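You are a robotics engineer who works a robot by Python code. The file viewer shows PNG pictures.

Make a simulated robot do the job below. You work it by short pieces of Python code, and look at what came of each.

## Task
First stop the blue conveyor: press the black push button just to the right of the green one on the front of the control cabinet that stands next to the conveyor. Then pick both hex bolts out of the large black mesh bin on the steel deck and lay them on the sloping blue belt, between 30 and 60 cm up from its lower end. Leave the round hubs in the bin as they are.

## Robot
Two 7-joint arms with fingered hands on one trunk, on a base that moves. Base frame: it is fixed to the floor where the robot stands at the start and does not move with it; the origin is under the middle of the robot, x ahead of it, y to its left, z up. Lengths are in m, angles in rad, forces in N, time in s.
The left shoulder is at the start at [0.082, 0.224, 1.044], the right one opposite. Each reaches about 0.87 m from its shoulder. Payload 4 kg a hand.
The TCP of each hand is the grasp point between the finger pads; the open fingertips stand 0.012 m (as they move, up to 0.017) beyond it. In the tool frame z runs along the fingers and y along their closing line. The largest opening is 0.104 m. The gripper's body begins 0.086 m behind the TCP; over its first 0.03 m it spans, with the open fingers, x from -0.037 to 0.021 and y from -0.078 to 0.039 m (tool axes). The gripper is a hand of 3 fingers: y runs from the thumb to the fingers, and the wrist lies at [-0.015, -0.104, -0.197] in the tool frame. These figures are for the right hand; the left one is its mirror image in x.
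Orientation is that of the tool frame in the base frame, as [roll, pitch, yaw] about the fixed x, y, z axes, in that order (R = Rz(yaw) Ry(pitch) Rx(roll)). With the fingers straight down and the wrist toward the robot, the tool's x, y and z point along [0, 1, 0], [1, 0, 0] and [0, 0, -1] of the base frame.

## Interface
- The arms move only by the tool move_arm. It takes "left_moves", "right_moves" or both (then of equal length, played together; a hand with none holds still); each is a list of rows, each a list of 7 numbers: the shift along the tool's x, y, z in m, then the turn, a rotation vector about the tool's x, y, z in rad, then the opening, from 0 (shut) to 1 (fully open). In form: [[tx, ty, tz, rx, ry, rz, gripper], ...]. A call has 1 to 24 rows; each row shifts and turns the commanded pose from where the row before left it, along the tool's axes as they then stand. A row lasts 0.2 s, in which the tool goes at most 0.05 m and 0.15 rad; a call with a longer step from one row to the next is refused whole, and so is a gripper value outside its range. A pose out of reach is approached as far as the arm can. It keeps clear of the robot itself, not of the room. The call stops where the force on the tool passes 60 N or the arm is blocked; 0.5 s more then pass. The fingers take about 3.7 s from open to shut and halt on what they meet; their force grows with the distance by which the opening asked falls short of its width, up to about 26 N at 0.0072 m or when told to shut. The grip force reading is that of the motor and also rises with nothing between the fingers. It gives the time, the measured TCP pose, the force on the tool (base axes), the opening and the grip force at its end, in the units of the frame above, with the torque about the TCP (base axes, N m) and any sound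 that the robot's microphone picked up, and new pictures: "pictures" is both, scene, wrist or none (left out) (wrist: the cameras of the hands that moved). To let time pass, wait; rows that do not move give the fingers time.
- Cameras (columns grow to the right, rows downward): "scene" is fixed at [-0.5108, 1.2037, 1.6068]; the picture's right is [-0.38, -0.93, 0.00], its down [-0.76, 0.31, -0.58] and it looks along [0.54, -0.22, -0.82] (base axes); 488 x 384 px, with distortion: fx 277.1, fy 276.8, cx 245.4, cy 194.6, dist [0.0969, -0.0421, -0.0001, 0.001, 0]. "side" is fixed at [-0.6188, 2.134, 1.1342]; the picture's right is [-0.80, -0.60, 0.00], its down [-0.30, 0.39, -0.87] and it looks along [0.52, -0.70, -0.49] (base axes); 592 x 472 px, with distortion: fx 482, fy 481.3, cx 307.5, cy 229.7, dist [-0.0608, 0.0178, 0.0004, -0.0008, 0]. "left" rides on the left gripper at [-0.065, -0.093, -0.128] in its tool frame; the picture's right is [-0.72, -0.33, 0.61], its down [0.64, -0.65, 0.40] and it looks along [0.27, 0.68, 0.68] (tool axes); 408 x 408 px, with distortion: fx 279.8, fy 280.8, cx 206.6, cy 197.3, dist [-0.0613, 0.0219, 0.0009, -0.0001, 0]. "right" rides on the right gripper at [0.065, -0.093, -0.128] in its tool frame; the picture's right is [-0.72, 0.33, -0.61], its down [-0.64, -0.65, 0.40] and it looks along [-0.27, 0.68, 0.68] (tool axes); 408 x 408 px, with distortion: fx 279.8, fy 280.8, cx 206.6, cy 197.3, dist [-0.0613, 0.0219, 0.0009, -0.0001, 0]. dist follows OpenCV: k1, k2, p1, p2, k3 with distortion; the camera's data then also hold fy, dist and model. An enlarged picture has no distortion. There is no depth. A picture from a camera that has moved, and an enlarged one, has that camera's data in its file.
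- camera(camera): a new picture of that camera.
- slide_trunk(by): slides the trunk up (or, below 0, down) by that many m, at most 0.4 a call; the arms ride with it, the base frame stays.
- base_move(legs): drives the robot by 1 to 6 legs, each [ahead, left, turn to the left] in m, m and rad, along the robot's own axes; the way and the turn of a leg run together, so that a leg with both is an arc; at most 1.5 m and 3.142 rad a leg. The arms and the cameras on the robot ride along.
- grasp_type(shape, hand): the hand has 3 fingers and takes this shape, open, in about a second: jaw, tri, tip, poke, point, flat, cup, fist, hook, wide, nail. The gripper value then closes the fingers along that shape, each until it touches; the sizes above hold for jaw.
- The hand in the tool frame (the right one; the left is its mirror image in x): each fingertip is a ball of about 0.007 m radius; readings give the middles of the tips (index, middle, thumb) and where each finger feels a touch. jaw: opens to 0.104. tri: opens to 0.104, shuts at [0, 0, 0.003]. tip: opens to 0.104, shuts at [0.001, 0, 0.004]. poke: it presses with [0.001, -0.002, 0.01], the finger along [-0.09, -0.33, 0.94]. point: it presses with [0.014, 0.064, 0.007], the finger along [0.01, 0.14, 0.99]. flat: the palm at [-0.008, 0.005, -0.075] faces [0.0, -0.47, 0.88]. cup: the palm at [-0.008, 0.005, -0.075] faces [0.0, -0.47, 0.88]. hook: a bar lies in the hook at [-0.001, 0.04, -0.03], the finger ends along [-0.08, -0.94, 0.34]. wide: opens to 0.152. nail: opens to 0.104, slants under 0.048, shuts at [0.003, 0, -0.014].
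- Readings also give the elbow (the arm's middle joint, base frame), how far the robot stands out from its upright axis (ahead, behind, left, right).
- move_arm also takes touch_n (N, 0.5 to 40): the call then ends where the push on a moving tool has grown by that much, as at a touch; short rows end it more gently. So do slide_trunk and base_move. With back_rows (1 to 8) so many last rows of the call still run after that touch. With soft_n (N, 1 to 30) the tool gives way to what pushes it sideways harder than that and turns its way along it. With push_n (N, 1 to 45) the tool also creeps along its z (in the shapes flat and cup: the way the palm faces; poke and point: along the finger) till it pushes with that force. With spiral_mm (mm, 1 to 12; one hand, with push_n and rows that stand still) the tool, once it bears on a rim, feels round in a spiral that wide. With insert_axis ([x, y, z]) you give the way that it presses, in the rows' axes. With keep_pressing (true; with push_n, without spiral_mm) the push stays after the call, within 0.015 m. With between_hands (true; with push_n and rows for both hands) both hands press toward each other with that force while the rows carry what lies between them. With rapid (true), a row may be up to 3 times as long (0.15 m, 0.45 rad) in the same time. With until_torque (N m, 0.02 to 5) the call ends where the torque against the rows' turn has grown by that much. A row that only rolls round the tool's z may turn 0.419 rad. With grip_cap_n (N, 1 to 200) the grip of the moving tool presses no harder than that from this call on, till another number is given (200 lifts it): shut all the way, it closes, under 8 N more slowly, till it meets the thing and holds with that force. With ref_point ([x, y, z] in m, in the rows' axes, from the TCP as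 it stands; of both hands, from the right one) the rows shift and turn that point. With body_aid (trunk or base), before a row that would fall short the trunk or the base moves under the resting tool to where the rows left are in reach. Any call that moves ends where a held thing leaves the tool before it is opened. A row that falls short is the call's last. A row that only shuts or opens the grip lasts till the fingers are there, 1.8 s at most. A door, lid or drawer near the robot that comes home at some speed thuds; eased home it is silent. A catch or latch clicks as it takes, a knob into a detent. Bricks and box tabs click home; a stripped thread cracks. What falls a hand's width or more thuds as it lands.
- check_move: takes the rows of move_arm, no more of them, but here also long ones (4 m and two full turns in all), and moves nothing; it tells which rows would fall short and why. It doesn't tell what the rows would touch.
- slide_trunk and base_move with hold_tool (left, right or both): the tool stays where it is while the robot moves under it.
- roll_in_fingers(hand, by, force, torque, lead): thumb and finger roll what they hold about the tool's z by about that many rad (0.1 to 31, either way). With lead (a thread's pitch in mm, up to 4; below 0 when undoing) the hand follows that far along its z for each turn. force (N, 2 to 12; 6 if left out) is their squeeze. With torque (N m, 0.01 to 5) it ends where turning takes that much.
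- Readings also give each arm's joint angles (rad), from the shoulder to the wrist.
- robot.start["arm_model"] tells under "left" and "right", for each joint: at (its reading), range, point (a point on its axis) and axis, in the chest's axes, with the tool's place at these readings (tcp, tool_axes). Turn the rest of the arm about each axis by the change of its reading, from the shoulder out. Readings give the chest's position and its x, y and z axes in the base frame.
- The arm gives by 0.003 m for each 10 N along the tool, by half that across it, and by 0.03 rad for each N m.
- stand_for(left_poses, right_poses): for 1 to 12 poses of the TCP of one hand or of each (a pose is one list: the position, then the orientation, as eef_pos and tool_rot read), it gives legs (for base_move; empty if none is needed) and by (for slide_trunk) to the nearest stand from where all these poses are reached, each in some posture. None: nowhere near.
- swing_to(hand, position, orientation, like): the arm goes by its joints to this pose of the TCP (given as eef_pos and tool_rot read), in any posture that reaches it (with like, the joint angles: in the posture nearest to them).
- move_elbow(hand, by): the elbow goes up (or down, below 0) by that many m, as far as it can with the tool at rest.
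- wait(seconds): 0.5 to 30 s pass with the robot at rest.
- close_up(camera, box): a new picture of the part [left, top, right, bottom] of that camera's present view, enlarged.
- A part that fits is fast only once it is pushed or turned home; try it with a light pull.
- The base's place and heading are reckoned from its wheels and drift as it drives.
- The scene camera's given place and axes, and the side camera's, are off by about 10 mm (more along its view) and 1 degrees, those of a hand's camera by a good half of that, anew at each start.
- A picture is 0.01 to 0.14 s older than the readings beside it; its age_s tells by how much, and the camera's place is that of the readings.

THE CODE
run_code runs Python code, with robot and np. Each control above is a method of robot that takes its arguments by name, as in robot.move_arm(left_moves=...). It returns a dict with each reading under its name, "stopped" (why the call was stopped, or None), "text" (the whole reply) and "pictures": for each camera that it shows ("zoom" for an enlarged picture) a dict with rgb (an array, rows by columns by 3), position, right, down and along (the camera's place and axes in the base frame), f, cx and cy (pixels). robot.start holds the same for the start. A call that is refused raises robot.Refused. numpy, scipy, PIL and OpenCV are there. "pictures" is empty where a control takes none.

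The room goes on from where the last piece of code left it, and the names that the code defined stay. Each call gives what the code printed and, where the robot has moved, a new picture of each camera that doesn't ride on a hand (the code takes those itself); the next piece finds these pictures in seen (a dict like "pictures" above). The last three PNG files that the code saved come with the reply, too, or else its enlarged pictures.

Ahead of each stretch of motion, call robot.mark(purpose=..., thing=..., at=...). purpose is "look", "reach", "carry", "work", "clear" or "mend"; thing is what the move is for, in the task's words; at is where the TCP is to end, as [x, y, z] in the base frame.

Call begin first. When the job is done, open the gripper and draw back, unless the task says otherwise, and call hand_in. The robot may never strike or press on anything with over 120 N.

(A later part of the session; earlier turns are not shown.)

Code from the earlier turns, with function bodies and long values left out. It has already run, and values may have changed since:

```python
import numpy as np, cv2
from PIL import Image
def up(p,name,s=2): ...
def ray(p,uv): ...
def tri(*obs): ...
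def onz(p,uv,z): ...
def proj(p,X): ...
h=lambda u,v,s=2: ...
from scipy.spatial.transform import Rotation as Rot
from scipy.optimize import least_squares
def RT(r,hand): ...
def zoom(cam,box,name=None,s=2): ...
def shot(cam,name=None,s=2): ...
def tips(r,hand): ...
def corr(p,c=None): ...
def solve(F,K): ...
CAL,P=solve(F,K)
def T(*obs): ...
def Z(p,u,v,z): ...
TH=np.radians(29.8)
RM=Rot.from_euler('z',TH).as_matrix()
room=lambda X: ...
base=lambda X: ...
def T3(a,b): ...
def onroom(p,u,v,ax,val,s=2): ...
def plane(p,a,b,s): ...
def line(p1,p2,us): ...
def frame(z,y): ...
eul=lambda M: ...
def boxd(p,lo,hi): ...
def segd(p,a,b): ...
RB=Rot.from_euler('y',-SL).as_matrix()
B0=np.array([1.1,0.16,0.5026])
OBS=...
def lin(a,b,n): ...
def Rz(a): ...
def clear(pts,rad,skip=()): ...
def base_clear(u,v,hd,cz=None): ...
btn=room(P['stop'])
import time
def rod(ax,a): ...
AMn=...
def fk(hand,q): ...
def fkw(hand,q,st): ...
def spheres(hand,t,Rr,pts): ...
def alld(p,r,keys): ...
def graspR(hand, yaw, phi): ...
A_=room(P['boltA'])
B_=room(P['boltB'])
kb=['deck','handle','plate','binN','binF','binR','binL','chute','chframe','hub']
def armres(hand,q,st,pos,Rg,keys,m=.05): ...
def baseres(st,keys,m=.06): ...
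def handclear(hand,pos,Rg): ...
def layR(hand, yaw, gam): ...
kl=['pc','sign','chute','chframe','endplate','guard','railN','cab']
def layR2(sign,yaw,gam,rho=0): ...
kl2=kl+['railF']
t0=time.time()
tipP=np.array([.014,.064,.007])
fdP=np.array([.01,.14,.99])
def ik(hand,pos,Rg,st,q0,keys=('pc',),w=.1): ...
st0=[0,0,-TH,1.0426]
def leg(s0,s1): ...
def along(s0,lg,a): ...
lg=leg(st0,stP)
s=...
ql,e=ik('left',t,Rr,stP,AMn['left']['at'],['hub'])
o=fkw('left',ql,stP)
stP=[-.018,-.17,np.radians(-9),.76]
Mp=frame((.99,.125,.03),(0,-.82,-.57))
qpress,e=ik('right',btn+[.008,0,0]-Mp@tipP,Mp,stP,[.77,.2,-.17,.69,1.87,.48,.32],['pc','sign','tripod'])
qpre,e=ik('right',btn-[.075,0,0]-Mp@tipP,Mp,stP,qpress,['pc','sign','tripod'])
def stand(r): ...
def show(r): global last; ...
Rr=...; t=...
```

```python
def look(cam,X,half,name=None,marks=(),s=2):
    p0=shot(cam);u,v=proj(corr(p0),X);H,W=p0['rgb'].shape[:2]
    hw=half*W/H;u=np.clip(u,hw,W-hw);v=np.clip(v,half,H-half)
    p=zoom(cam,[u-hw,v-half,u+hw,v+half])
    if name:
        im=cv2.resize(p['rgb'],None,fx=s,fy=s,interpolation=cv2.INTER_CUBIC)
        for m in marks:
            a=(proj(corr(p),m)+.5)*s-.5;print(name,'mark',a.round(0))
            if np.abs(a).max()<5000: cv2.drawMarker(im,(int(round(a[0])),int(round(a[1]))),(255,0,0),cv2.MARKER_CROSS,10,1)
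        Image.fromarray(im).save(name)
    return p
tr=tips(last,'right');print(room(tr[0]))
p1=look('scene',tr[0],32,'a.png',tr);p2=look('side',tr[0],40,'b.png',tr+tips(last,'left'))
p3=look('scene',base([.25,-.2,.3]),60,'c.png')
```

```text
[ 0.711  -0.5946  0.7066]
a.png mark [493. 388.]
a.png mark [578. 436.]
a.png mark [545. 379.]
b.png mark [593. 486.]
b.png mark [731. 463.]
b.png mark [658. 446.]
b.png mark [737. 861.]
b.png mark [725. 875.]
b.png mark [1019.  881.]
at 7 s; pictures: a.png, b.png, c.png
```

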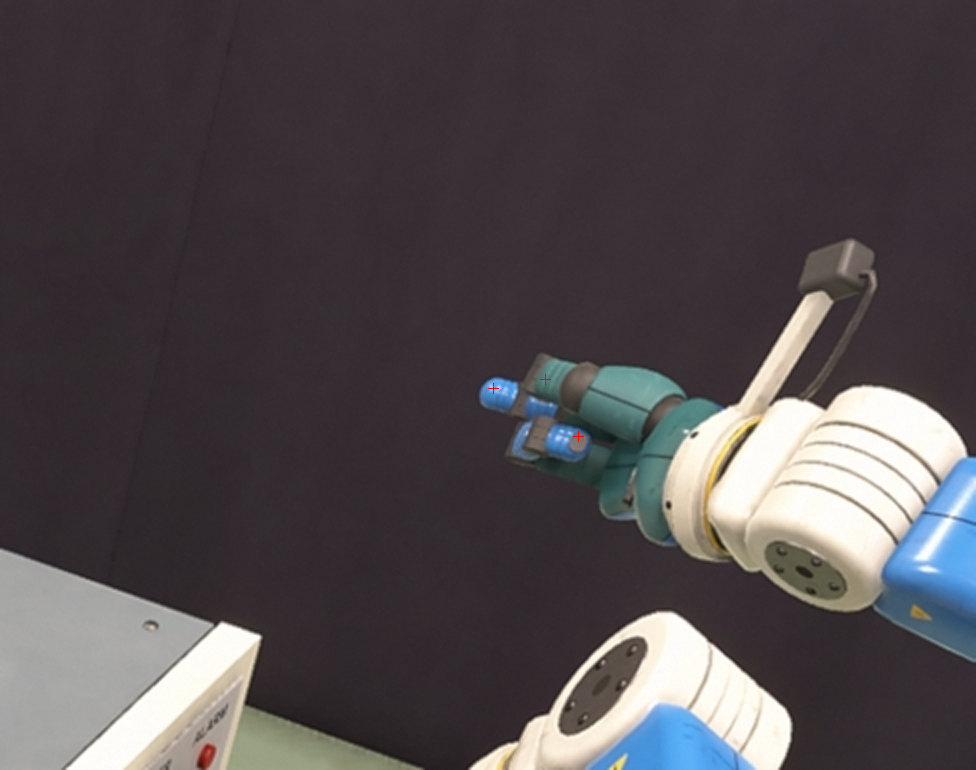

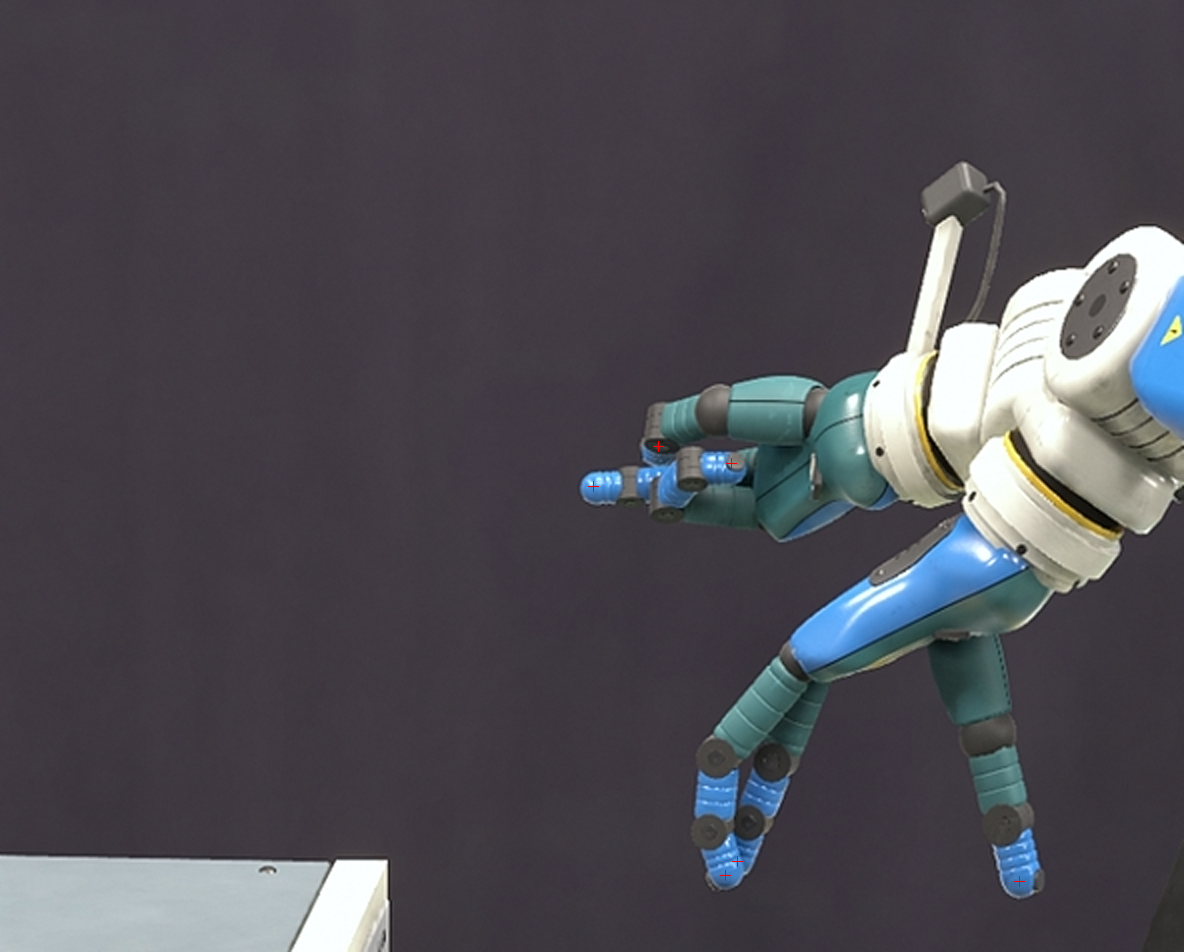

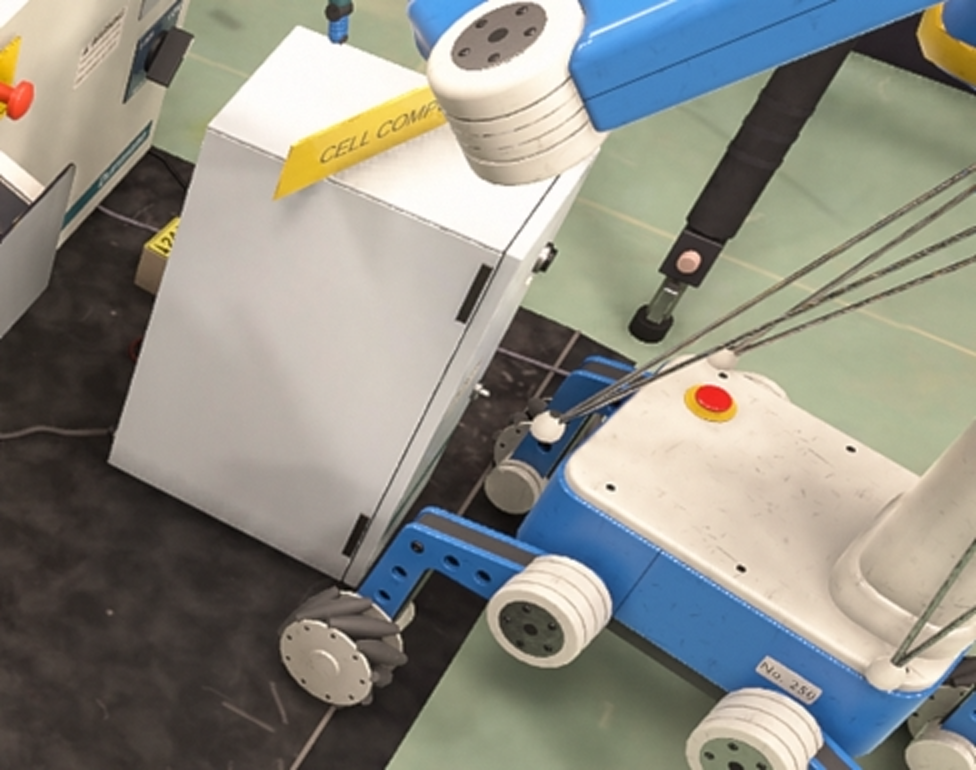

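```python
st=stand(last);st[3]-=.283
print(clear(*spheres('right',*fkw('right',last['right_joint angles'],st))))
r=show(robot.slide_trunk(by=-.283,hold_tool='left'))
tr=tips(last,'right');print(room(tr[0]))
p1=look('scene',tr[0],32,'a.png',tr+[P['stop']]);p2=look('right',P['stop'],70,'b.png',tr+[P['stop']]);p3=look('left',(P['stop']+tr[0])/2,60,'c.png',tr+[P['stop']])
```

```text
(0.06, 'sign')
t 12.2 stopped None stand [-0.017 -0.175 -0.167  0.761] chest z axis [-0.0081, -0.0088, 0.9999]
left tcp [ 0.5638 -0.1523  0.6318] q [0.998, 0.778, -0.604, 1.974, 0.801, -1.761, 0.995] F [-0.7, -0.5, 0.3] w 0.1036 0.0 clr (0.12, 'sign')
right tcp [ 0.7033 -0.5343  0.4478] q [0.454, 0.059, 0.01, 1.225, 2.517, 0.557, -0.305] F [-0.6, -0.1, 0.4] w 0.0959 0.0 clr (0.06, 'sign')
[ 0.7108 -0.5931  0.423 ]
a.png mark [496. 388.]
a.png mark [564. 448.]
a.png mark [539. 390.]
a.png mark [353. 342.]
b.png mark [743. 188.]
b.png mark [1144.  576.]
b.png mark [789. 226.]
b.png mark [416. 410.]
c.png mark [1245. -125.]
c.png mark [1408.   59.]
c.png mark [1358. -147.]
c.png mark [788. -84.]
at 12 s; pictures: scene, side, a.png, b.png, c.png
```

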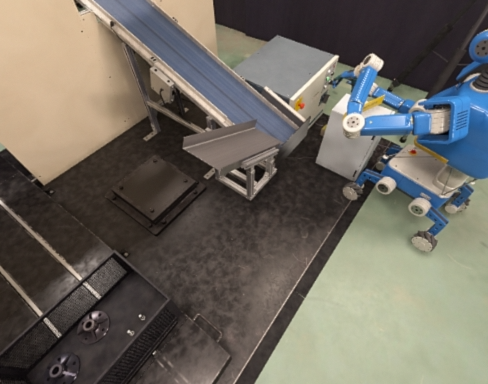

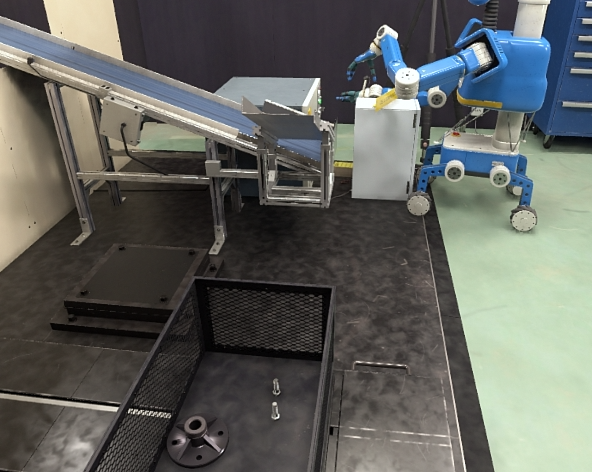

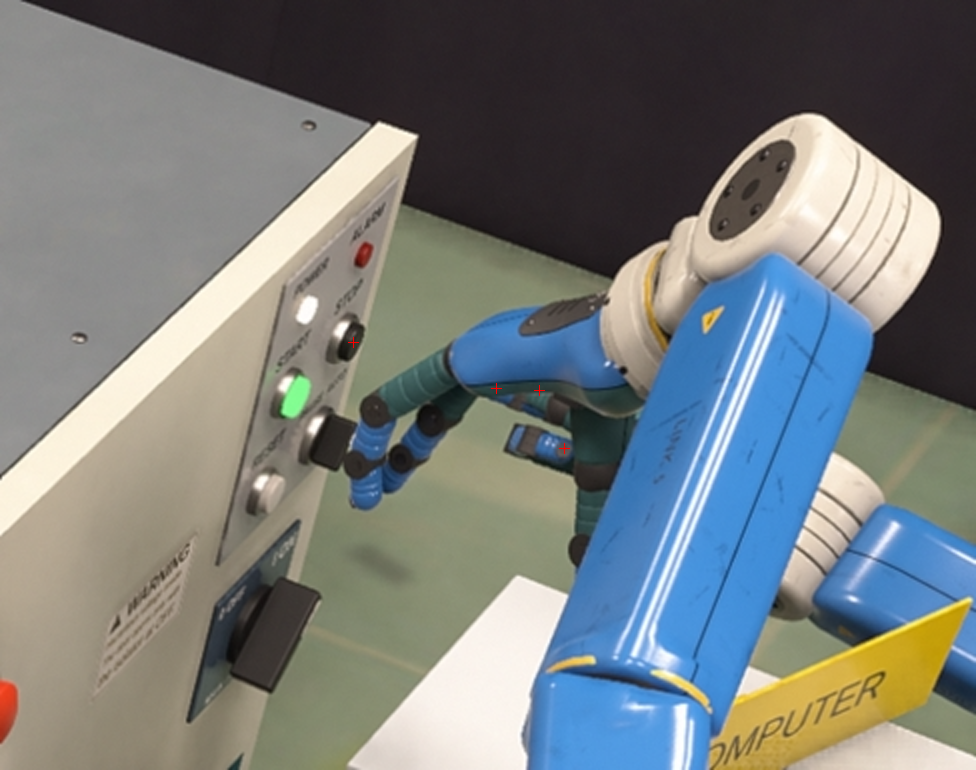

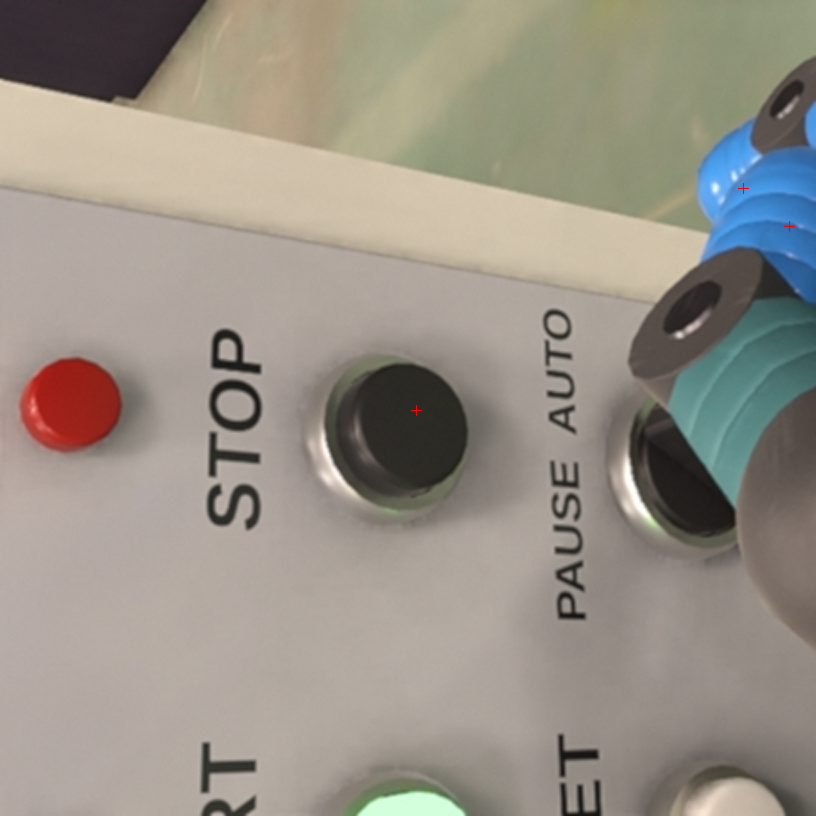

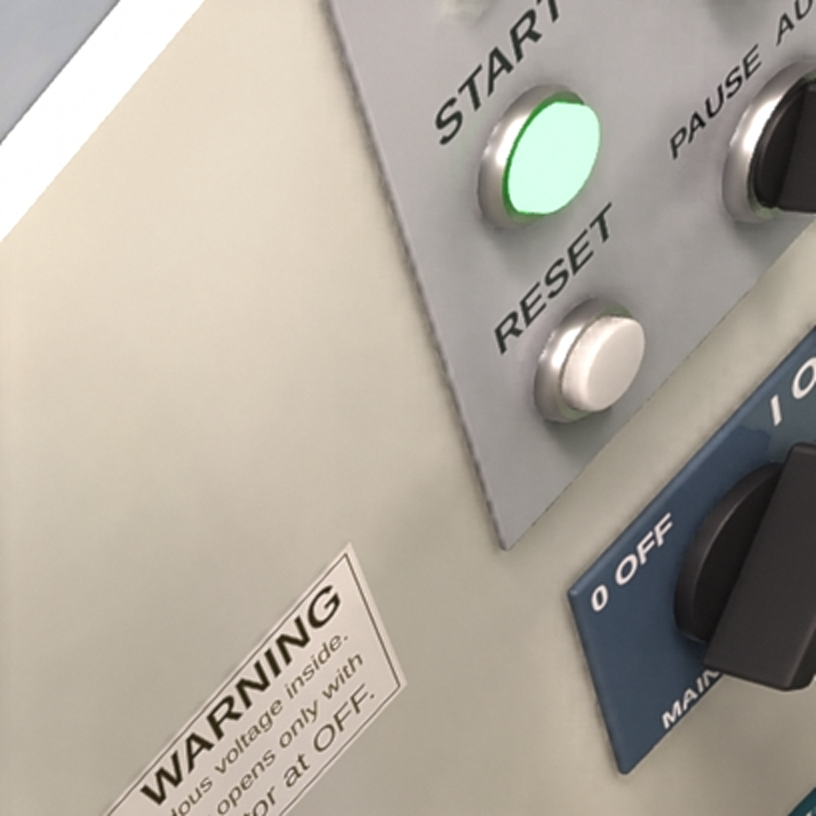

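```python
b2=onroom(p2,413,426,0,.7995);print(b2)
def rows(r,hand,wps,step=.045,ang=.14,g0=None):
    """wps: list of (pos in room, R in room or None, grip[, n]); straight pieces"""
    Rm,t=RT(r,hand);Rm=RM.T@Rm;t=RM.T@t;out=[];g=g0
    for w in wps:
        p=np.array(w[0],float);Rn=Rm if w[1] is None else w[1]
        if g is None:g=w[2]
        rv=Rot.from_matrix(Rm.T@Rn).as_rotvec()
        n=max(1,int(np.ceil(np.linalg.norm(p-t)/step)),int(np.ceil(np.linalg.norm(rv)/ang)),w[3] if len(w)>3 else 1)
        for i in range(n):
            out.append([float(x) for x in list(Rm.T@(p-t)/n)+list(rv/n)+[g+(w[2]-g)*(i+1)/n]]);Rm=Rm@Rot.from_rotvec(rv/n).as_matrix()
        t=p;g=w[2]
    return out
tcp=room(last['right_eef_pos']);off=tcp-room(tr[0])
near=b2+off-[.007+.012,0,0]
print(robot.check_move(right_moves=rows(last,'right',[(near,None,1),(near+[.024,0,0],None,1)]))['text'])
r=show(robot.move_arm(right_moves=rows(last,'right',[(near,None,1,3)])))
tr=tips(last,'right');print(room(tr[0]),r['right_fingertips'])
p2=look('right',P['stop'],70,'b.png',tr+[base(b2)]);p1=look('side',P['stop'],35,'a.png',tr+[P['stop']]);p3=look('scene',P['stop'],30,'c.png',tr+[P['stop']])
```

```text
[ 0.7995 -0.5833  0.4237]
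every row is in reach
right fingertips at the last pose, as now bent (base frame): [[0.989, -0.107, 0.423], [0.9, -0.085, 0.443], [0.953, -0.104, 0.444]]
t 13.2 stopped None stand [-0.017 -0.175 -0.169  0.761] chest z axis [-0.008, -0.0087, 0.9999]
left tcp [ 0.5638 -0.1524  0.6315] q [0.998, 0.778, -0.604, 1.974, 0.799, -1.759, 0.995] F [0.0, -0.3, 0.3] w 0.1036 0.1 clr (0.121, 'sign')
right tcp [ 0.7717 -0.5235  0.4481] q [0.735, 0.068, 0.024, 0.773, 2.269, 0.452, 0.012] F [0.8, 0.0, 0.6] w 0.0959 0.1 clr (0.043, 'cab')
[ 0.7793 -0.5824  0.4232] [[0.0135, 0.0629, -0.0002], [-0.0084, -0.0067, -0.0585], [0.0179, 0.0315, -0.0276]]
b.png mark [505. 387.]
b.png mark [914. 781.]
b.png mark [552. 425.]
b.png mark [408. 431.]
a.png mark [641. 483.]
a.png mark [788. 477.]
a.png mark [710. 448.]
a.png mark [593. 481.]
c.png mark [527. 408.]
c.png mark [594. 469.]
c.png mark [569. 409.]
c.png mark [496. 393.]
at 13 s; pictures: scene, side, b.png, a.png, c.png
```

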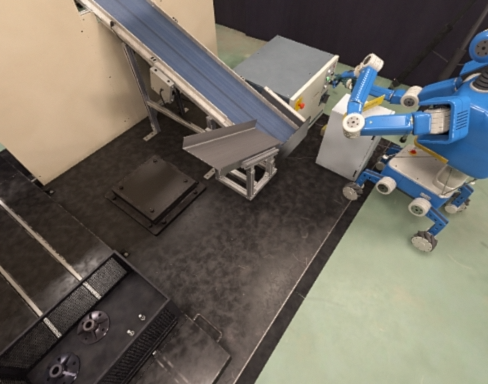

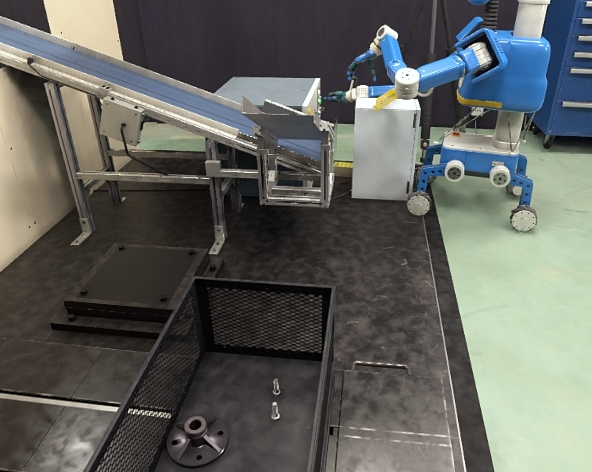

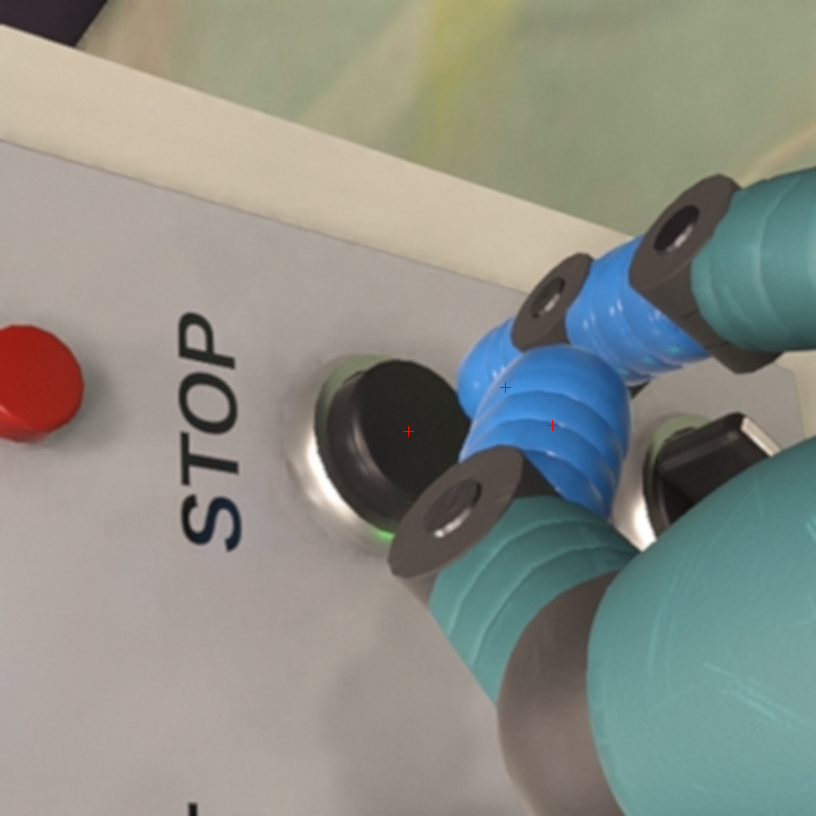

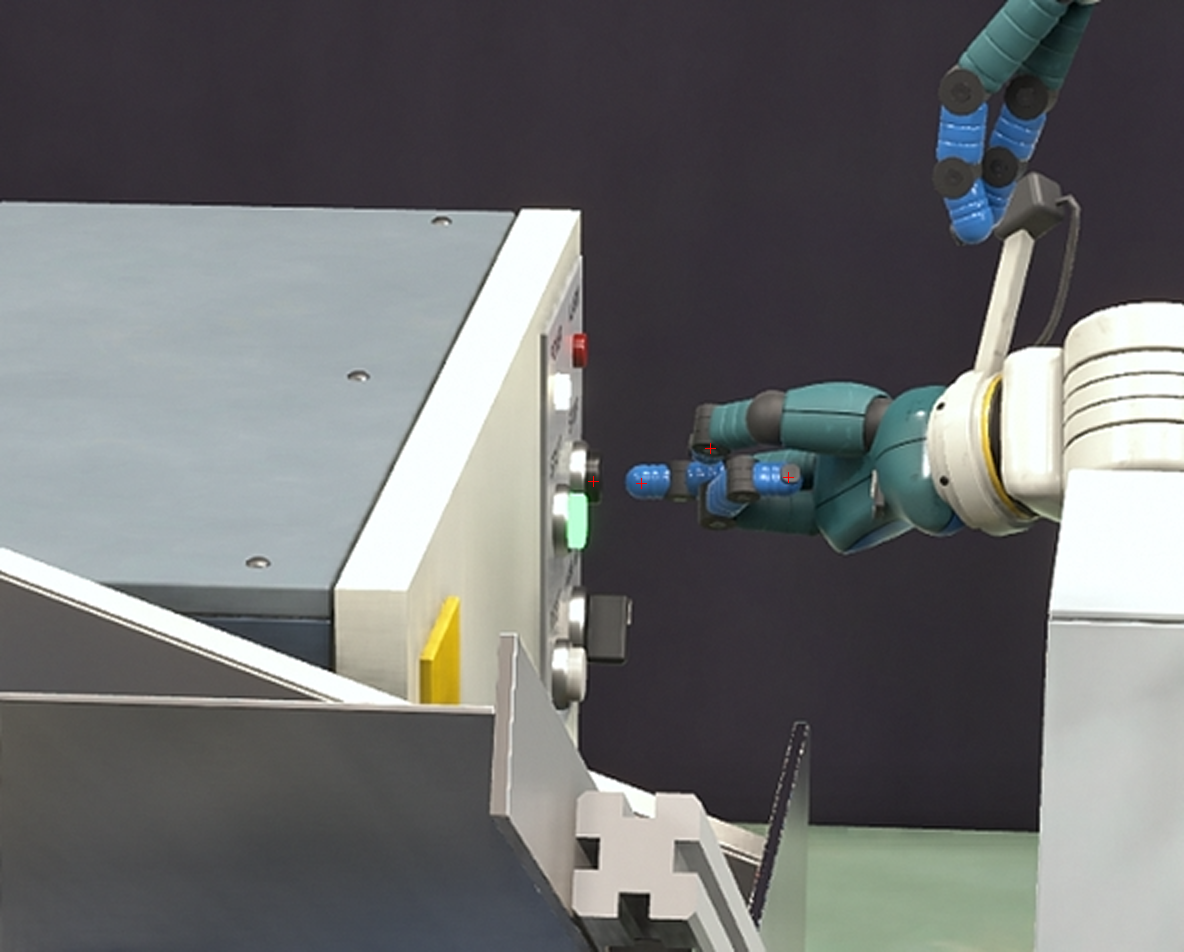

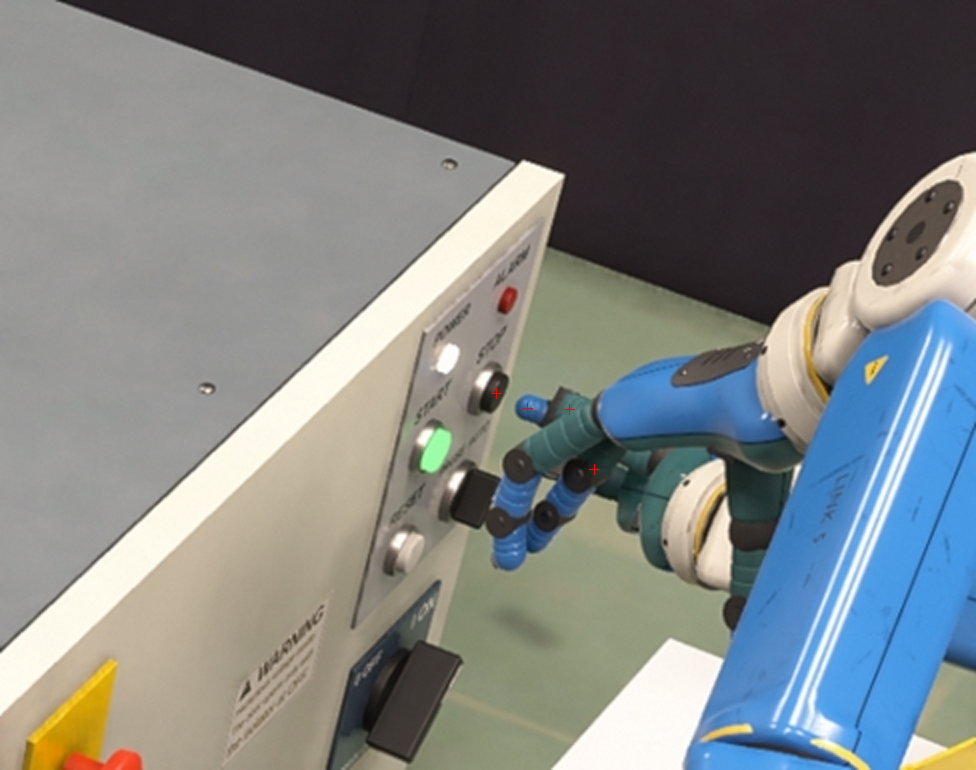

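```python
tcp=room(last['right_eef_pos']);goal=tcp+[.023,-.001,0]
robot.mark(purpose='work',thing='black push button on the control cabinet',at=[float(x) for x in base(goal)])
r=show(robot.move_arm(right_moves=rows(last,'right',[(tcp+[.012,-.001,0],None,1,3),(goal,None,1,5)]),touch_n=10))
print(r['text'][:200]);print([ (k,r[k]) for k in r if 'sound' in k or 'touch' in k or 'hear' in k])
tr=tips(last,'right');print(room(tr[0]),r['right_fingertips'])
p3=look('scene',P['stop'],30,'c.png');p2=look('right',P['stop'],100,'b.png')
```

```text
t 15.2 stopped stopped in row 7 (right hand): the force on the tool changed by as much as was asked; the commanded pose now lies on the row's line, as far along as the tool got stand [-0.017 -0.175 -0.167  0.761] chest z axis [-0.0083, -0.0086, 0.9999]
left tcp [ 0.5638 -0.1523  0.6315] q [0.998, 0.778, -0.604, 1.974, 0.799, -1.759, 0.995] F [-0.2, 0.4, 0.0] w 0.1036 0.0 clr (0.121, 'sign')
right tcp [ 0.7882 -0.526   0.4463] q [0.833, 0.072, 0.038, 0.602, 2.142, 0.426, 0.162] F [-3.2, -0.9, 0.6] w 0.0959 0.0 clr (0.028, 'cab')
t: 15.2
left_eef_pos: [0.5649, 0.148, 0.6315]
left_tool_rot: [3.139, -0.001, 1.928]
left_force: [-0.2, 0.4, 0.0]
left_moment: [-0.03, 0.03, 0.01]
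left_grip_width: 0.1036
left_gripper_force: 0.0
left_s
[('right_touch', [[0.0166, 0.0669, 0.0056], None, None]), ('heard', 'click')]
[ 0.7949 -0.585   0.4215] [[0.0135, 0.0629, -0.0002], [-0.0084, -0.0067, -0.0585], [0.0179, 0.0315, -0.0276]]
at 15 s; pictures: scene, side, c.png, b.png
```

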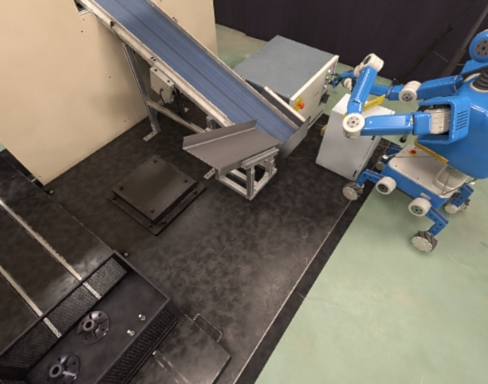

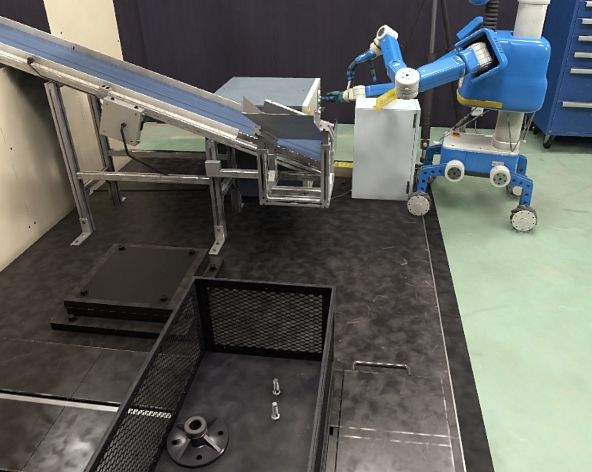

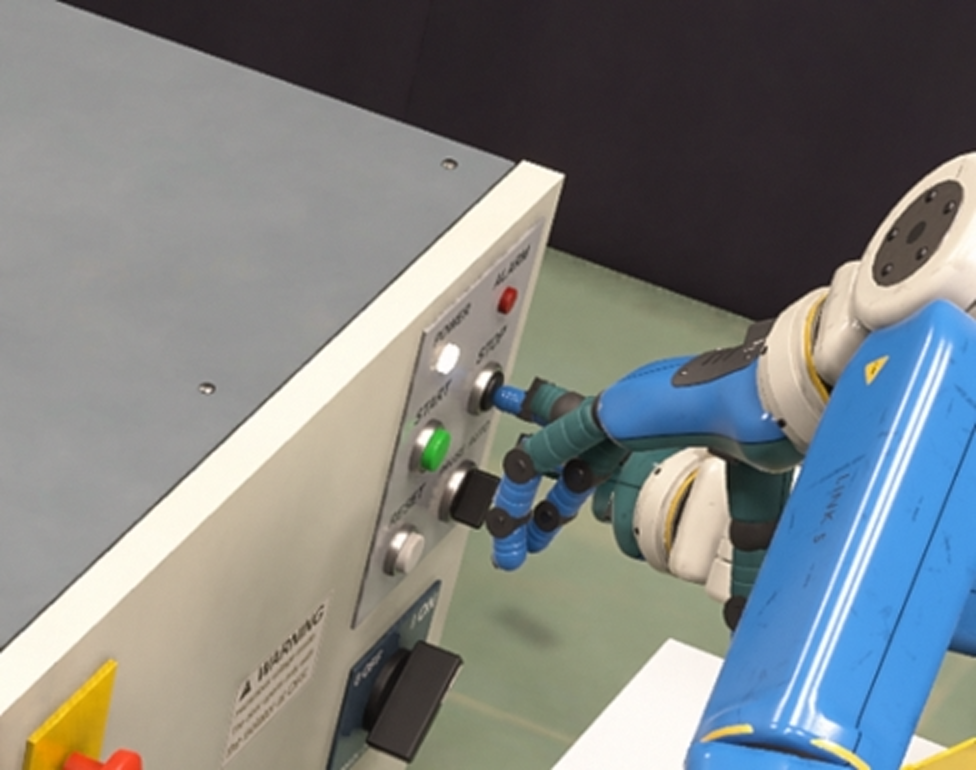

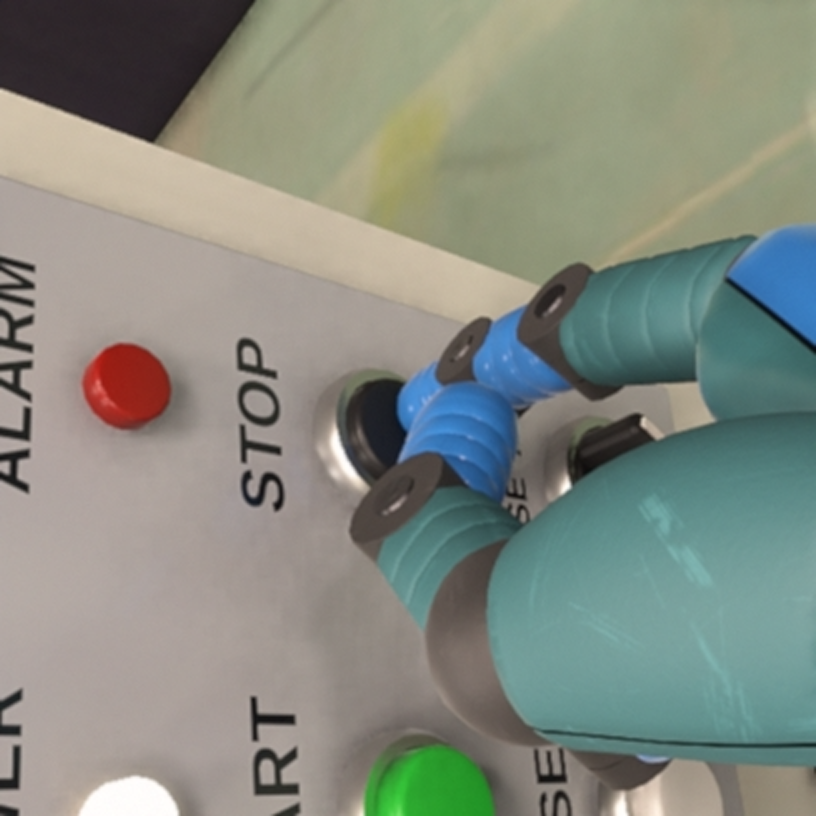

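```python
PL={}
for ph,yw0,q0 in[(-35,-70,[.5,1.09,-1.31,.88,2.48,-1.28,-1.72]),(-30,-70,[.5,1.09,-1.31,.88,2.48,-1.28,-1.72]),(30,160,[.52,.88,-1,.86,1.16,-1.67,2.27])]:
  for bolt,nm in[(A_,'A'),(B_,'B')]:
    f=lambda x:np.r_[armres('left',x[:7],x[7:11],bolt-[0,0,.012],graspR('left',x[11],np.radians(ph)),kb,.06),baseres(x[7:11],kb,.08),(x[7:10]-[.3,.8,0])*.4,(x[10]-.8)*2]
    s=least_squares(f,np.r_[q0,.45,.87,.15,.8,np.radians(yw0)],max_nfev=80);x=s.x;PL[ph,nm]=x
    o=fkw('left',x[:7],x[7:11])
    print(ph,nm,round(s.cost,2),x[:7].round(2),x[7:11].round(3),round(np.degrees(x[11])),clear(*spheres('left',*o)),base_clear(*x[7:11]),'elb',o[2][3].round(2),'wr',o[2][5].round(2))
for sign,q0,gams in[(-1,[1.4,1.06,-2.22,1.16,1.82,.18,-1.06],(50,55)),(1,[.93,0,1.06,.95,-1.72,-.93,2.66],(45,))]:
 for gam in gams:
  for yaw in(0,-12):
   for s_,v_ in[(0.02,-.06),(0.02,.0),(.02,.06),(.07,-.03),(-.04,-.05)]:
    Rg=layR2(sign,np.radians(yaw),np.radians(gam),.15);pos=B0+RB@[s_,v_,.018]
    f=lambda x:np.r_[armres('left',x[:7],x[7:11],pos,Rg,kl2),baseres(x[7:11],kl+['under'],.07),(x[7:10]-[.4,.85,.1])*.3,(x[10]-.85)*2]
    s=least_squares(f,np.r_[q0,.26,.3,-.7,.85],max_nfev=50);x=s.x
    print(sign,gam,yaw,s_,v_,round(s.cost,2),x[:7].round(2),x[7:].round(2),clear(*spheres('left',*fkw('left',x[:7],x[7:]))),base_clear(*x[7:]))
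```

```text
-35 A 0.02 [ 0.14  1.03 -0.71  0.9   2.03 -1.5  -1.69] [0.461 0.898 0.    0.792] -74 (0.06, 'binN') (0.079, 'under') elb [0.59 1.39 0.61] wr [0.8  1.49 0.4 ]
-35 B 0.03 [ 0.18  1.2  -0.82  0.88  2.14 -1.61 -1.82] [ 0.466  0.898 -0.001  0.733] -79 (0.06, 'binF') (0.079, 'under') elb [0.6  1.41 0.6 ] wr [0.8  1.55 0.4 ]
-30 A 0.02 [ 0.19  1.07 -0.84  0.9   2.16 -1.38 -1.74] [ 0.431  0.899 -0.012  0.797] -73 (0.06, 'binR') (0.078, 'under') elb [0.58 1.39 0.63] wr [0.78 1.49 0.41]
-30 B 0.02 [ 0.12  1.13 -0.67  0.89  1.96 -1.6  -1.92] [0.468 0.898 0.    0.758] -85 (0.06, 'binF') (0.078, 'under') elb [0.59 1.4  0.61] wr [0.8  1.54 0.41]
30 A 0.02 [ 0.24  1.18 -1.06  0.9   2.09 -1.48  2.66] [ 0.44   0.851 -0.041  0.796] 195 (0.056, 'binN') (0.035, 'under') elb [0.6  1.35 0.66] wr [0.79 1.47 0.42]
30 B 0.08 [ 0.19  1.13 -0.85  0.9   1.77 -1.6   2.55] [ 0.457  0.898 -0.001  0.792] 182 (0.049, 'binN') (0.079, 'under') elb [0.6  1.4  0.64] wr [0.8  1.52 0.42]
-1 50 0 0.02 -0.06 0.35 [ 1.23  1.18 -1.98  0.87  1.82  0.1  -0.97] [ 0.16  0.22 -0.83  0.82] (0.02, 'belt') (0.07, 'pc')
-1 50 0 0.02 0.0 0.3 [ 0.94  1.42 -2.23  0.91  1.73  0.54 -0.64] [ 0.16  0.14 -1.01  0.89] (0.02, 'belt') (0.07, 'pc')
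-1 50 0 0.02 0.06 3.07 [ 0.23  1.51 -2.28  1.5   2.49  1.31 -0.9 ] [ 0.35  0.24 -1.58  0.98] (-0.012, 'chframe') (0.068, 'under')
-1 50 0 0.07 -0.03 0.07 [ 1.37  1.02 -2.22  0.87  2.51  0.16 -1.46] [ 0.22  0.31 -0.83  0.84] (0.02, 'belt') (0.07, 'pc')
-1 50 0 -0.04 -0.05 1.33 [ 1.29  1.05 -2.11  0.88  2.    0.17 -1.09] [ 0.12  0.2  -0.73  0.83] (-0.0, 'chute') (0.07, 'pc')
-1 50 -12 0.02 -0.06 0.17 [ 1.52  0.58 -2.23  0.87  2.11  0.1  -1.2 ] [ 0.26  0.29 -0.46  0.83] (0.02, 'belt') (0.07, 'pc')
-1 50 -12 0.02 0.0 0.44 [ 0.65  1.49 -2.24  1.29  2.13  0.9  -1.11] [ 0.29  0.23 -1.27  0.99] (0.02, 'belt') (0.07, 'pc')
-1 50 -12 0.02 0.06 2.56 [ 0.23  1.7  -2.24  1.58  2.16  1.29 -0.99] [ 0.35  0.24 -1.55  0.93] (-0.008, 'chframe') (0.066, 'under')
-1 50 -12 0.07 -0.03 0.05 [ 1.45  0.87 -2.22  0.88  1.51  0.13 -0.63] [ 0.26  0.31 -0.66  0.84] (0.02, 'belt') (0.07, 'under')
-1 50 -12 -0.04 -0.05 1.2 [ 1.28  1.02 -2.22  0.89  1.68  0.27 -0.82] [ 0.15  0.26 -0.79  0.86] (0.001, 'chute') (0.07, 'pc')
-1 55 0 0.02 -0.06 0.32 [ 1.31  1.11 -1.96  0.87  1.37 -0.06 -0.47] [ 0.18  0.28 -0.83  0.81] (0.022, 'belt') (0.07, 'pc')
-1 55 0 0.02 0.0 0.16 [ 1.11  1.43 -2.22  0.88  1.29  0.38 -0.24] [ 0.15  0.16 -0.96  0.85] (0.022, 'belt') (0.07, 'pc')
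-1 55 0 0.02 0.06 2.24 [ 0.28  1.64 -2.24  1.55  2.33  1.19 -0.88] [ 0.35  0.23 -1.53  0.96] (-0.003, 'chframe') (0.069, 'under')
-1 55 0 0.07 -0.03 0.05 [ 1.41  0.86 -1.94  0.88  1.01 -0.14 -0.13] [ 0.26  0.31 -0.63  0.82] (0.022, 'belt') (0.07, 'under')
-1 55 0 -0.04 -0.05 0.83 [ 1.35  1.02 -2.2   0.88  1.91  0.11 -0.86] [ 0.13  0.23 -0.75  0.83] (0.012, 'chute') (0.07, 'pc')
-1 55 -12 0.02 -0.06 0.18 [ 1.43  0.73 -2.05  0.9   1.23 -0.03 -0.42] [ 0.26  0.3  -0.56  0.84] (0.022, 'belt') (0.07, 'under')
-1 55 -12 0.02 0.0 0.22 [ 1.05  1.36 -2.24  1.25  2.11  0.5  -1.2 ] [ 0.27  0.29 -1.06  0.96] (0.022, 'belt') (0.07, 'pc')
-1 55 -12 0.02 0.06 1.52 [ 0.32  1.77 -2.23  1.56  2.01  1.12 -0.93] [ 0.34  0.22 -1.46  0.93] (0.004, 'chframe') (0.068, 'under')
-1 55 -12 0.07 -0.03 0.06 [ 1.25  1.04 -1.76  0.92  1.82 -0.12 -1.21] [ 0.27  0.34 -0.78  0.85] (0.022, 'belt') (0.069, 'under')
-1 55 -12 -0.04 -0.05 0.74 [ 1.6   0.19 -2.23  0.89  1.46  0.1  -0.57] [0.3  0.18 0.03 0.85] (0.012, 'chute') (0.07, 'pc')
1 45 0 0.02 -0.06 1.21 [ 1.   -0.05  1.35  1.03 -1.92 -0.9   2.7 ] [ 0.27  0.31 -0.98  0.83] (0.016, 'belt') (0.07, 'pc')
1 45 0 0.02 0.0 0.09 [ 0.92 -0.06  1.05  0.98 -1.71 -0.98  2.66] [ 0.25  0.32 -0.84  0.82] (0.015, 'belt') (0.07, 'pc')
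1 45 0 0.02 0.06 0.52 [ 0.98 -0.06  1.22  0.94 -1.84 -0.83  2.65] [ 0.23  0.32 -0.76  0.83] (0.015, 'belt') (0.07, 'pc')
1 45 0 0.07 -0.03 0.35 [ 0.93  0.09  1.06  0.9  -1.65 -1.02  2.66] [ 0.28  0.32 -0.94  0.82] (0.016, 'belt') (0.07, 'pc')
1 45 0 -0.04 -0.05 0.86 [ 0.85  0.02  1.04  0.96 -1.65 -0.97  2.69] [ 0.19  0.26 -0.89  0.82] (0.016, 'belt') (0.07, 'pc')
1 45 -12 0.02 -0.06 0.38 [ 0.86 -0.06  0.9   0.89 -1.66 -0.91  2.65] [ 0.27  0.32 -0.83  0.85] (0.015, 'belt') (0.07, 'pc')
1 45 -12 0.02 0.0 0.06 [ 0.95 -0.06  1.1   0.9  -1.76 -0.76  2.56] [ 0.23  0.32 -0.76  0.83] (0.015, 'belt') (0.07, 'pc')
1 45 -12 0.02 0.06 0.82 [ 0.98 -0.06  1.3   0.99 -1.79 -0.59  2.42] [ 0.21  0.31 -0.74  0.83] (0.016, 'belt') (0.07, 'pc')
1 45 -12 0.07 -0.03 0.08 [ 0.98 -0.    1.18  0.89 -1.8  -0.77  2.56] [ 0.27  0.32 -0.85  0.83] (0.015, 'belt') (0.07, 'under')
1 45 -12 -0.04 -0.05 0.2 [ 0.81 -0.06  0.71  0.89 -1.53 -0.97  2.66] [ 0.22  0.31 -0.78  0.83] (0.015, 'belt') (0.07, 'pc')
at 15 s; pictures: none, as the robot has not moved
```

```python
UN=OBS.pop('under')
PH=np.radians(-33)
for bolt,nm in[(A_,'A'),(B_,'B')]:
    f=lambda x:np.r_[armres('left',x[:7],x[7:11],bolt-[0,0,.012],graspR('left',x[11],PH),kb,.06),baseres(x[7:11],kb,.08),(x[7:10]-[.44,.88,0])*[3,3,1],(x[10]-.8)*2]
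    s=least_squares(f,PL[-35,nm],max_nfev=80);x=s.x;PL[nm]=x;o=fkw('left',x[:7],x[7:11])
    print(nm,round(s.cost,2),x[:7].round(2),x[7:11].round(3),round(np.degrees(x[11])),clear(*spheres('left',*o)),base_clear(*x[7:11]))
stB=list(PL['B'][7:11]);stL=[.26,.31,-.66,.84]
s0=stand(last);s0[3]=1.04
s1=[-.03,.2,s0[2],1.04]
sts=[stB,list(PL['A'][7:11]),stL]+[along(s0,leg(s0,s1),a) for a in(0,.3,.6,1)]+[along(s1,leg(s1,stB),a) for a in(.3,.6,.8,1)]
sb=stB[:3]+[1.02];sts+=[along(sb,leg(sb,stL),a) for a in(.25,.5,.75)]
keys=list(OBS)
def f(q):
    out=[]
    for st in sts:
        p,r_=spheres('right',*fkw('right',q,st));out.append(np.maximum(0,.09-alld(p,r_,['pc','sign','tripod','chute','chframe','endplate']))*20)
    p,r_=spheres('right',*fk('right',q));rng=AMn['right']['rng']
    out.append(np.maximum(0,.04-(boxd(p[3:],[-.3,-.17,-.22],[.13,.17,.12])-r_[3:]))*20)
    out.append(np.maximum(0,-.33-(p[:,2]-r_))*20);out.append(np.maximum(0,p[:,1]+.15)*20)
    return np.r_[np.concatenate(out),np.maximum(0,.25-(q-rng[:,0]))*3,np.maximum(0,.25-(rng[:,1]-q))*3,(q-qpre)*.15]
s=least_squares(f,[-.4,.4,0,2.1,2.4,.5,-.3]);qt=s.x;print(s.cost,qt.round(2));t,Rr,pts=fk('right',qt);print(t.round(2),pts.round(2))
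for st in sts: print(np.round(st,2),base_clear(*st),clear(*spheres('right',*fkw('right',qt,st))),clear(*spheres('left',*fkw('left',last['left_joint angles'],st))))
for a in np.linspace(0,1,6):
    o=fkw('right',qpre*(1-a)+qt*a,s0);print(o[0].round(2),clear(*spheres('right',*o)))
```

```text
A 0.02 [ 0.18  1.07 -0.8   0.9   2.11 -1.46 -1.72] [ 0.446  0.889 -0.003  0.784] -74 (0.06, 'binR') (0.088, 'handle')
B 0.03 [ 0.19  1.18 -0.8   0.88  2.1  -1.6  -1.85] [ 0.46   0.898 -0.001  0.738] -81 (0.06, 'binF') (0.08, 'handle')
0.08436439376521333 [-0.9   1.47 -0.64  2.27  2.61 -0.89 -0.59]
[-0.   -0.14 -0.27] [[ 0.08 -0.14 -0.  ]
 [ 0.06 -0.21  0.01]
 [ 0.03 -0.3   0.01]
 [-0.03 -0.52 -0.  ]
 [-0.02 -0.48 -0.1 ]
 [ 0.04 -0.36 -0.28]
 [ 0.03 -0.31 -0.28]]
[ 0.46  0.9  -0.    0.74] (0.08, 'handle') (0.09, 'chframe') (0.132, 'binR')
[ 0.45  0.89 -0.    0.78] (0.088, 'handle') (0.105, 'chframe') (0.153, 'chute')
[ 0.26  0.31 -0.66  0.84] (0.071, 'pc') (0.215, 'pc') (0.025, 'chframe')
[-0.02 -0.18 -0.17  1.04] (0.032, 'pc') (0.25, 'tripod') (0.354, 'chframe')
[-0.02 -0.06 -0.17  1.04] (0.036, 'pc') (0.317, 'tripod') (0.323, 'chframe')
[-0.02  0.05 -0.17  1.04] (0.04, 'pc') (0.352, 'pc') (0.32, 'chframe')
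[-0.03  0.2  -0.17  1.04] (0.075, 'pc') (0.377, 'pc') (0.284, 'chframe')
[ 0.13  0.4  -0.12  1.04] (0.241, 'chframe') (0.295, 'pc') (0.169, 'chute')
[ 0.28  0.61 -0.07  1.04] (0.136, 'chframe') (0.309, 'chframe') (0.155, 'chute')
[ 0.37  0.75 -0.03  1.04] (0.077, 'chframe') (0.21, 'chframe') (0.193, 'chute')
[ 0.46  0.9  -0.    1.04] (0.08, 'handle') (0.121, 'chframe') (0.31, 'chute')
[ 0.45  0.74 -0.17  1.02] (0.045, 'chframe') (0.158, 'chframe') (0.182, 'chute')
[ 0.41  0.59 -0.33  1.02] (-0.011, 'chframe') (0.227, 'chframe') (0.116, 'chute')
[ 0.35  0.44 -0.5   1.02] (0.052, 'chframe') (0.293, 'pc') (0.13, 'chute')
[ 0.71 -0.54  0.73] (0.178, 'sign')
[ 0.62 -0.58  0.72] (0.163, 'tripod')
[ 0.51 -0.53  0.68] (0.111, 'tripod')
[ 0.34 -0.45  0.64] (0.102, 'tripod')
[ 0.14 -0.37  0.65] (0.157, 'tripod')
[-0.05 -0.32  0.77] (0.25, 'tripod')
at 15 s; pictures: none, as the robot has not moved
```

```python
sm=[.3,.62,-.25,1.02]
sts=sts[:-3]+[along(sb,leg(sb,sm),.5),sm,along(sm,leg(sm,stL),.5)]
qnow=np.array([.55,.06,.01,1.08,2.44,.52,-.2])
def f(q):
    out=[]
    for st in sts:
        p,r_=spheres('right',*fkw('right',q,st));out.append(np.maximum(0,.08-alld(p,r_,['pc','sign','tripod','chute','chframe','endplate']))*20)
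    for a in(.25,.5,.75):
        p,r_=spheres('right',*fkw('right',qnow*(1-a)+q*a,s0));out.append(np.maximum(0,.08-alld(p,r_,['pc','sign','tripod']))*20)
    t,Rr,pts=fk('right',q);p,r_=spheres('right',t,Rr,pts);rng=AMn['right']['rng']
    out.append(np.maximum(0,.07-(boxd(p[3:],[-.3,-.17,-.22],[.13,.17,.12])-r_[3:]))*20)
    out.append(np.maximum(0,.07-(boxd(p,[-.3,-.25,-.74],[.3,.25,-.4])-r_))*20)
    out.append(np.maximum(0,-.56-(p[:,2]-r_))*20)
    return np.r_[np.concatenate(out),np.maximum(0,.2-(q-rng[:,0]))*3,np.maximum(0,.25-(rng[:,1]-q))*3,(q-qnow)*.15]
s=least_squares(f,[-.9,.3,0,1.4,2.4,.3,-.3]);qt=s.x;print(s.cost,qt.round(2));t,Rr,pts=fk('right',qt);print(t.round(2),(t+Rr@tipP).round(2),pts[[3,5]].round(2))
for st in sts: print(np.round(st,2),base_clear(*st),clear(*spheres('right',*fkw('right',qt,st))))
for a in np.linspace(0,1,9):
    o=fkw('right',qnow*(1-a)+qt*a,s0);print(o[0].round(2),(o[0]+o[1]@tipP).round(2),clear(*spheres('right',*o)))
```

```text
0.35095797602601053 [-0.93  0.39 -0.02  1.82  2.66  1.27  1.87]
[-0.02 -0.54 -0.51] [-0.05 -0.54 -0.57] [[-0.18 -0.3  -0.18]
 [ 0.05 -0.36 -0.4 ]]
[ 0.46  0.9  -0.    0.74] (0.08, 'handle') (0.077, 'chframe')
[ 0.45  0.89 -0.    0.78] (0.088, 'handle') (0.093, 'chframe')
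[ 0.26  0.31 -0.66  0.84] (0.071, 'pc') (0.196, 'pc')
[-0.02 -0.18 -0.17  1.04] (0.032, 'pc') (0.229, 'tripod')
[-0.02 -0.06 -0.17  1.04] (0.036, 'pc') (0.31, 'pc')
[-0.02  0.05 -0.17  1.04] (0.04, 'pc') (0.298, 'pc')
[-0.03  0.2  -0.17  1.04] (0.075, 'pc') (0.303, 'pc')
[ 0.13  0.4  -0.12  1.04] (0.241, 'chframe') (0.192, 'pc')
[ 0.28  0.61 -0.07  1.04] (0.136, 'chframe') (0.225, 'pc')
[ 0.37  0.75 -0.03  1.04] (0.077, 'chframe') (0.178, 'chframe')
[ 0.46  0.9  -0.    1.04] (0.08, 'handle') (0.077, 'chframe')
[ 0.39  0.75 -0.13  1.02] (0.077, 'chframe') (0.195, 'chframe')
[ 0.3   0.62 -0.25  1.02] (0.101, 'chframe') (0.278, 'pc')
[ 0.3   0.46 -0.46  1.02] (0.086, 'chframe') (0.229, 'pc')
[ 0.74 -0.53  0.72] [ 0.75 -0.59  0.7 ] (0.178, 'sign')
[ 0.66 -0.6   0.64] [ 0.66 -0.65  0.6 ] (0.157, 'sign')
[ 0.56 -0.65  0.57] [ 0.55 -0.7   0.52] (0.141, 'sign')
[ 0.45 -0.69  0.52] [ 0.43 -0.73  0.46] (0.139, 'tripod')
[ 0.33 -0.72  0.48] [ 0.3  -0.74  0.42] (0.062, 'tripod')
[ 0.21 -0.74  0.46] [ 0.17 -0.75  0.41] (-0.003, 'tripod')
[ 0.08 -0.74  0.46] [ 0.05 -0.74  0.41] (0.069, 'tripod')
[-0.03 -0.73  0.48] [-0.06 -0.73  0.43] (0.165, 'tripod')
[-0.14 -0.71  0.52] [-0.17 -0.71  0.46] (0.229, 'tripod')
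at 15 s; pictures: none, as the robot has not moved
```

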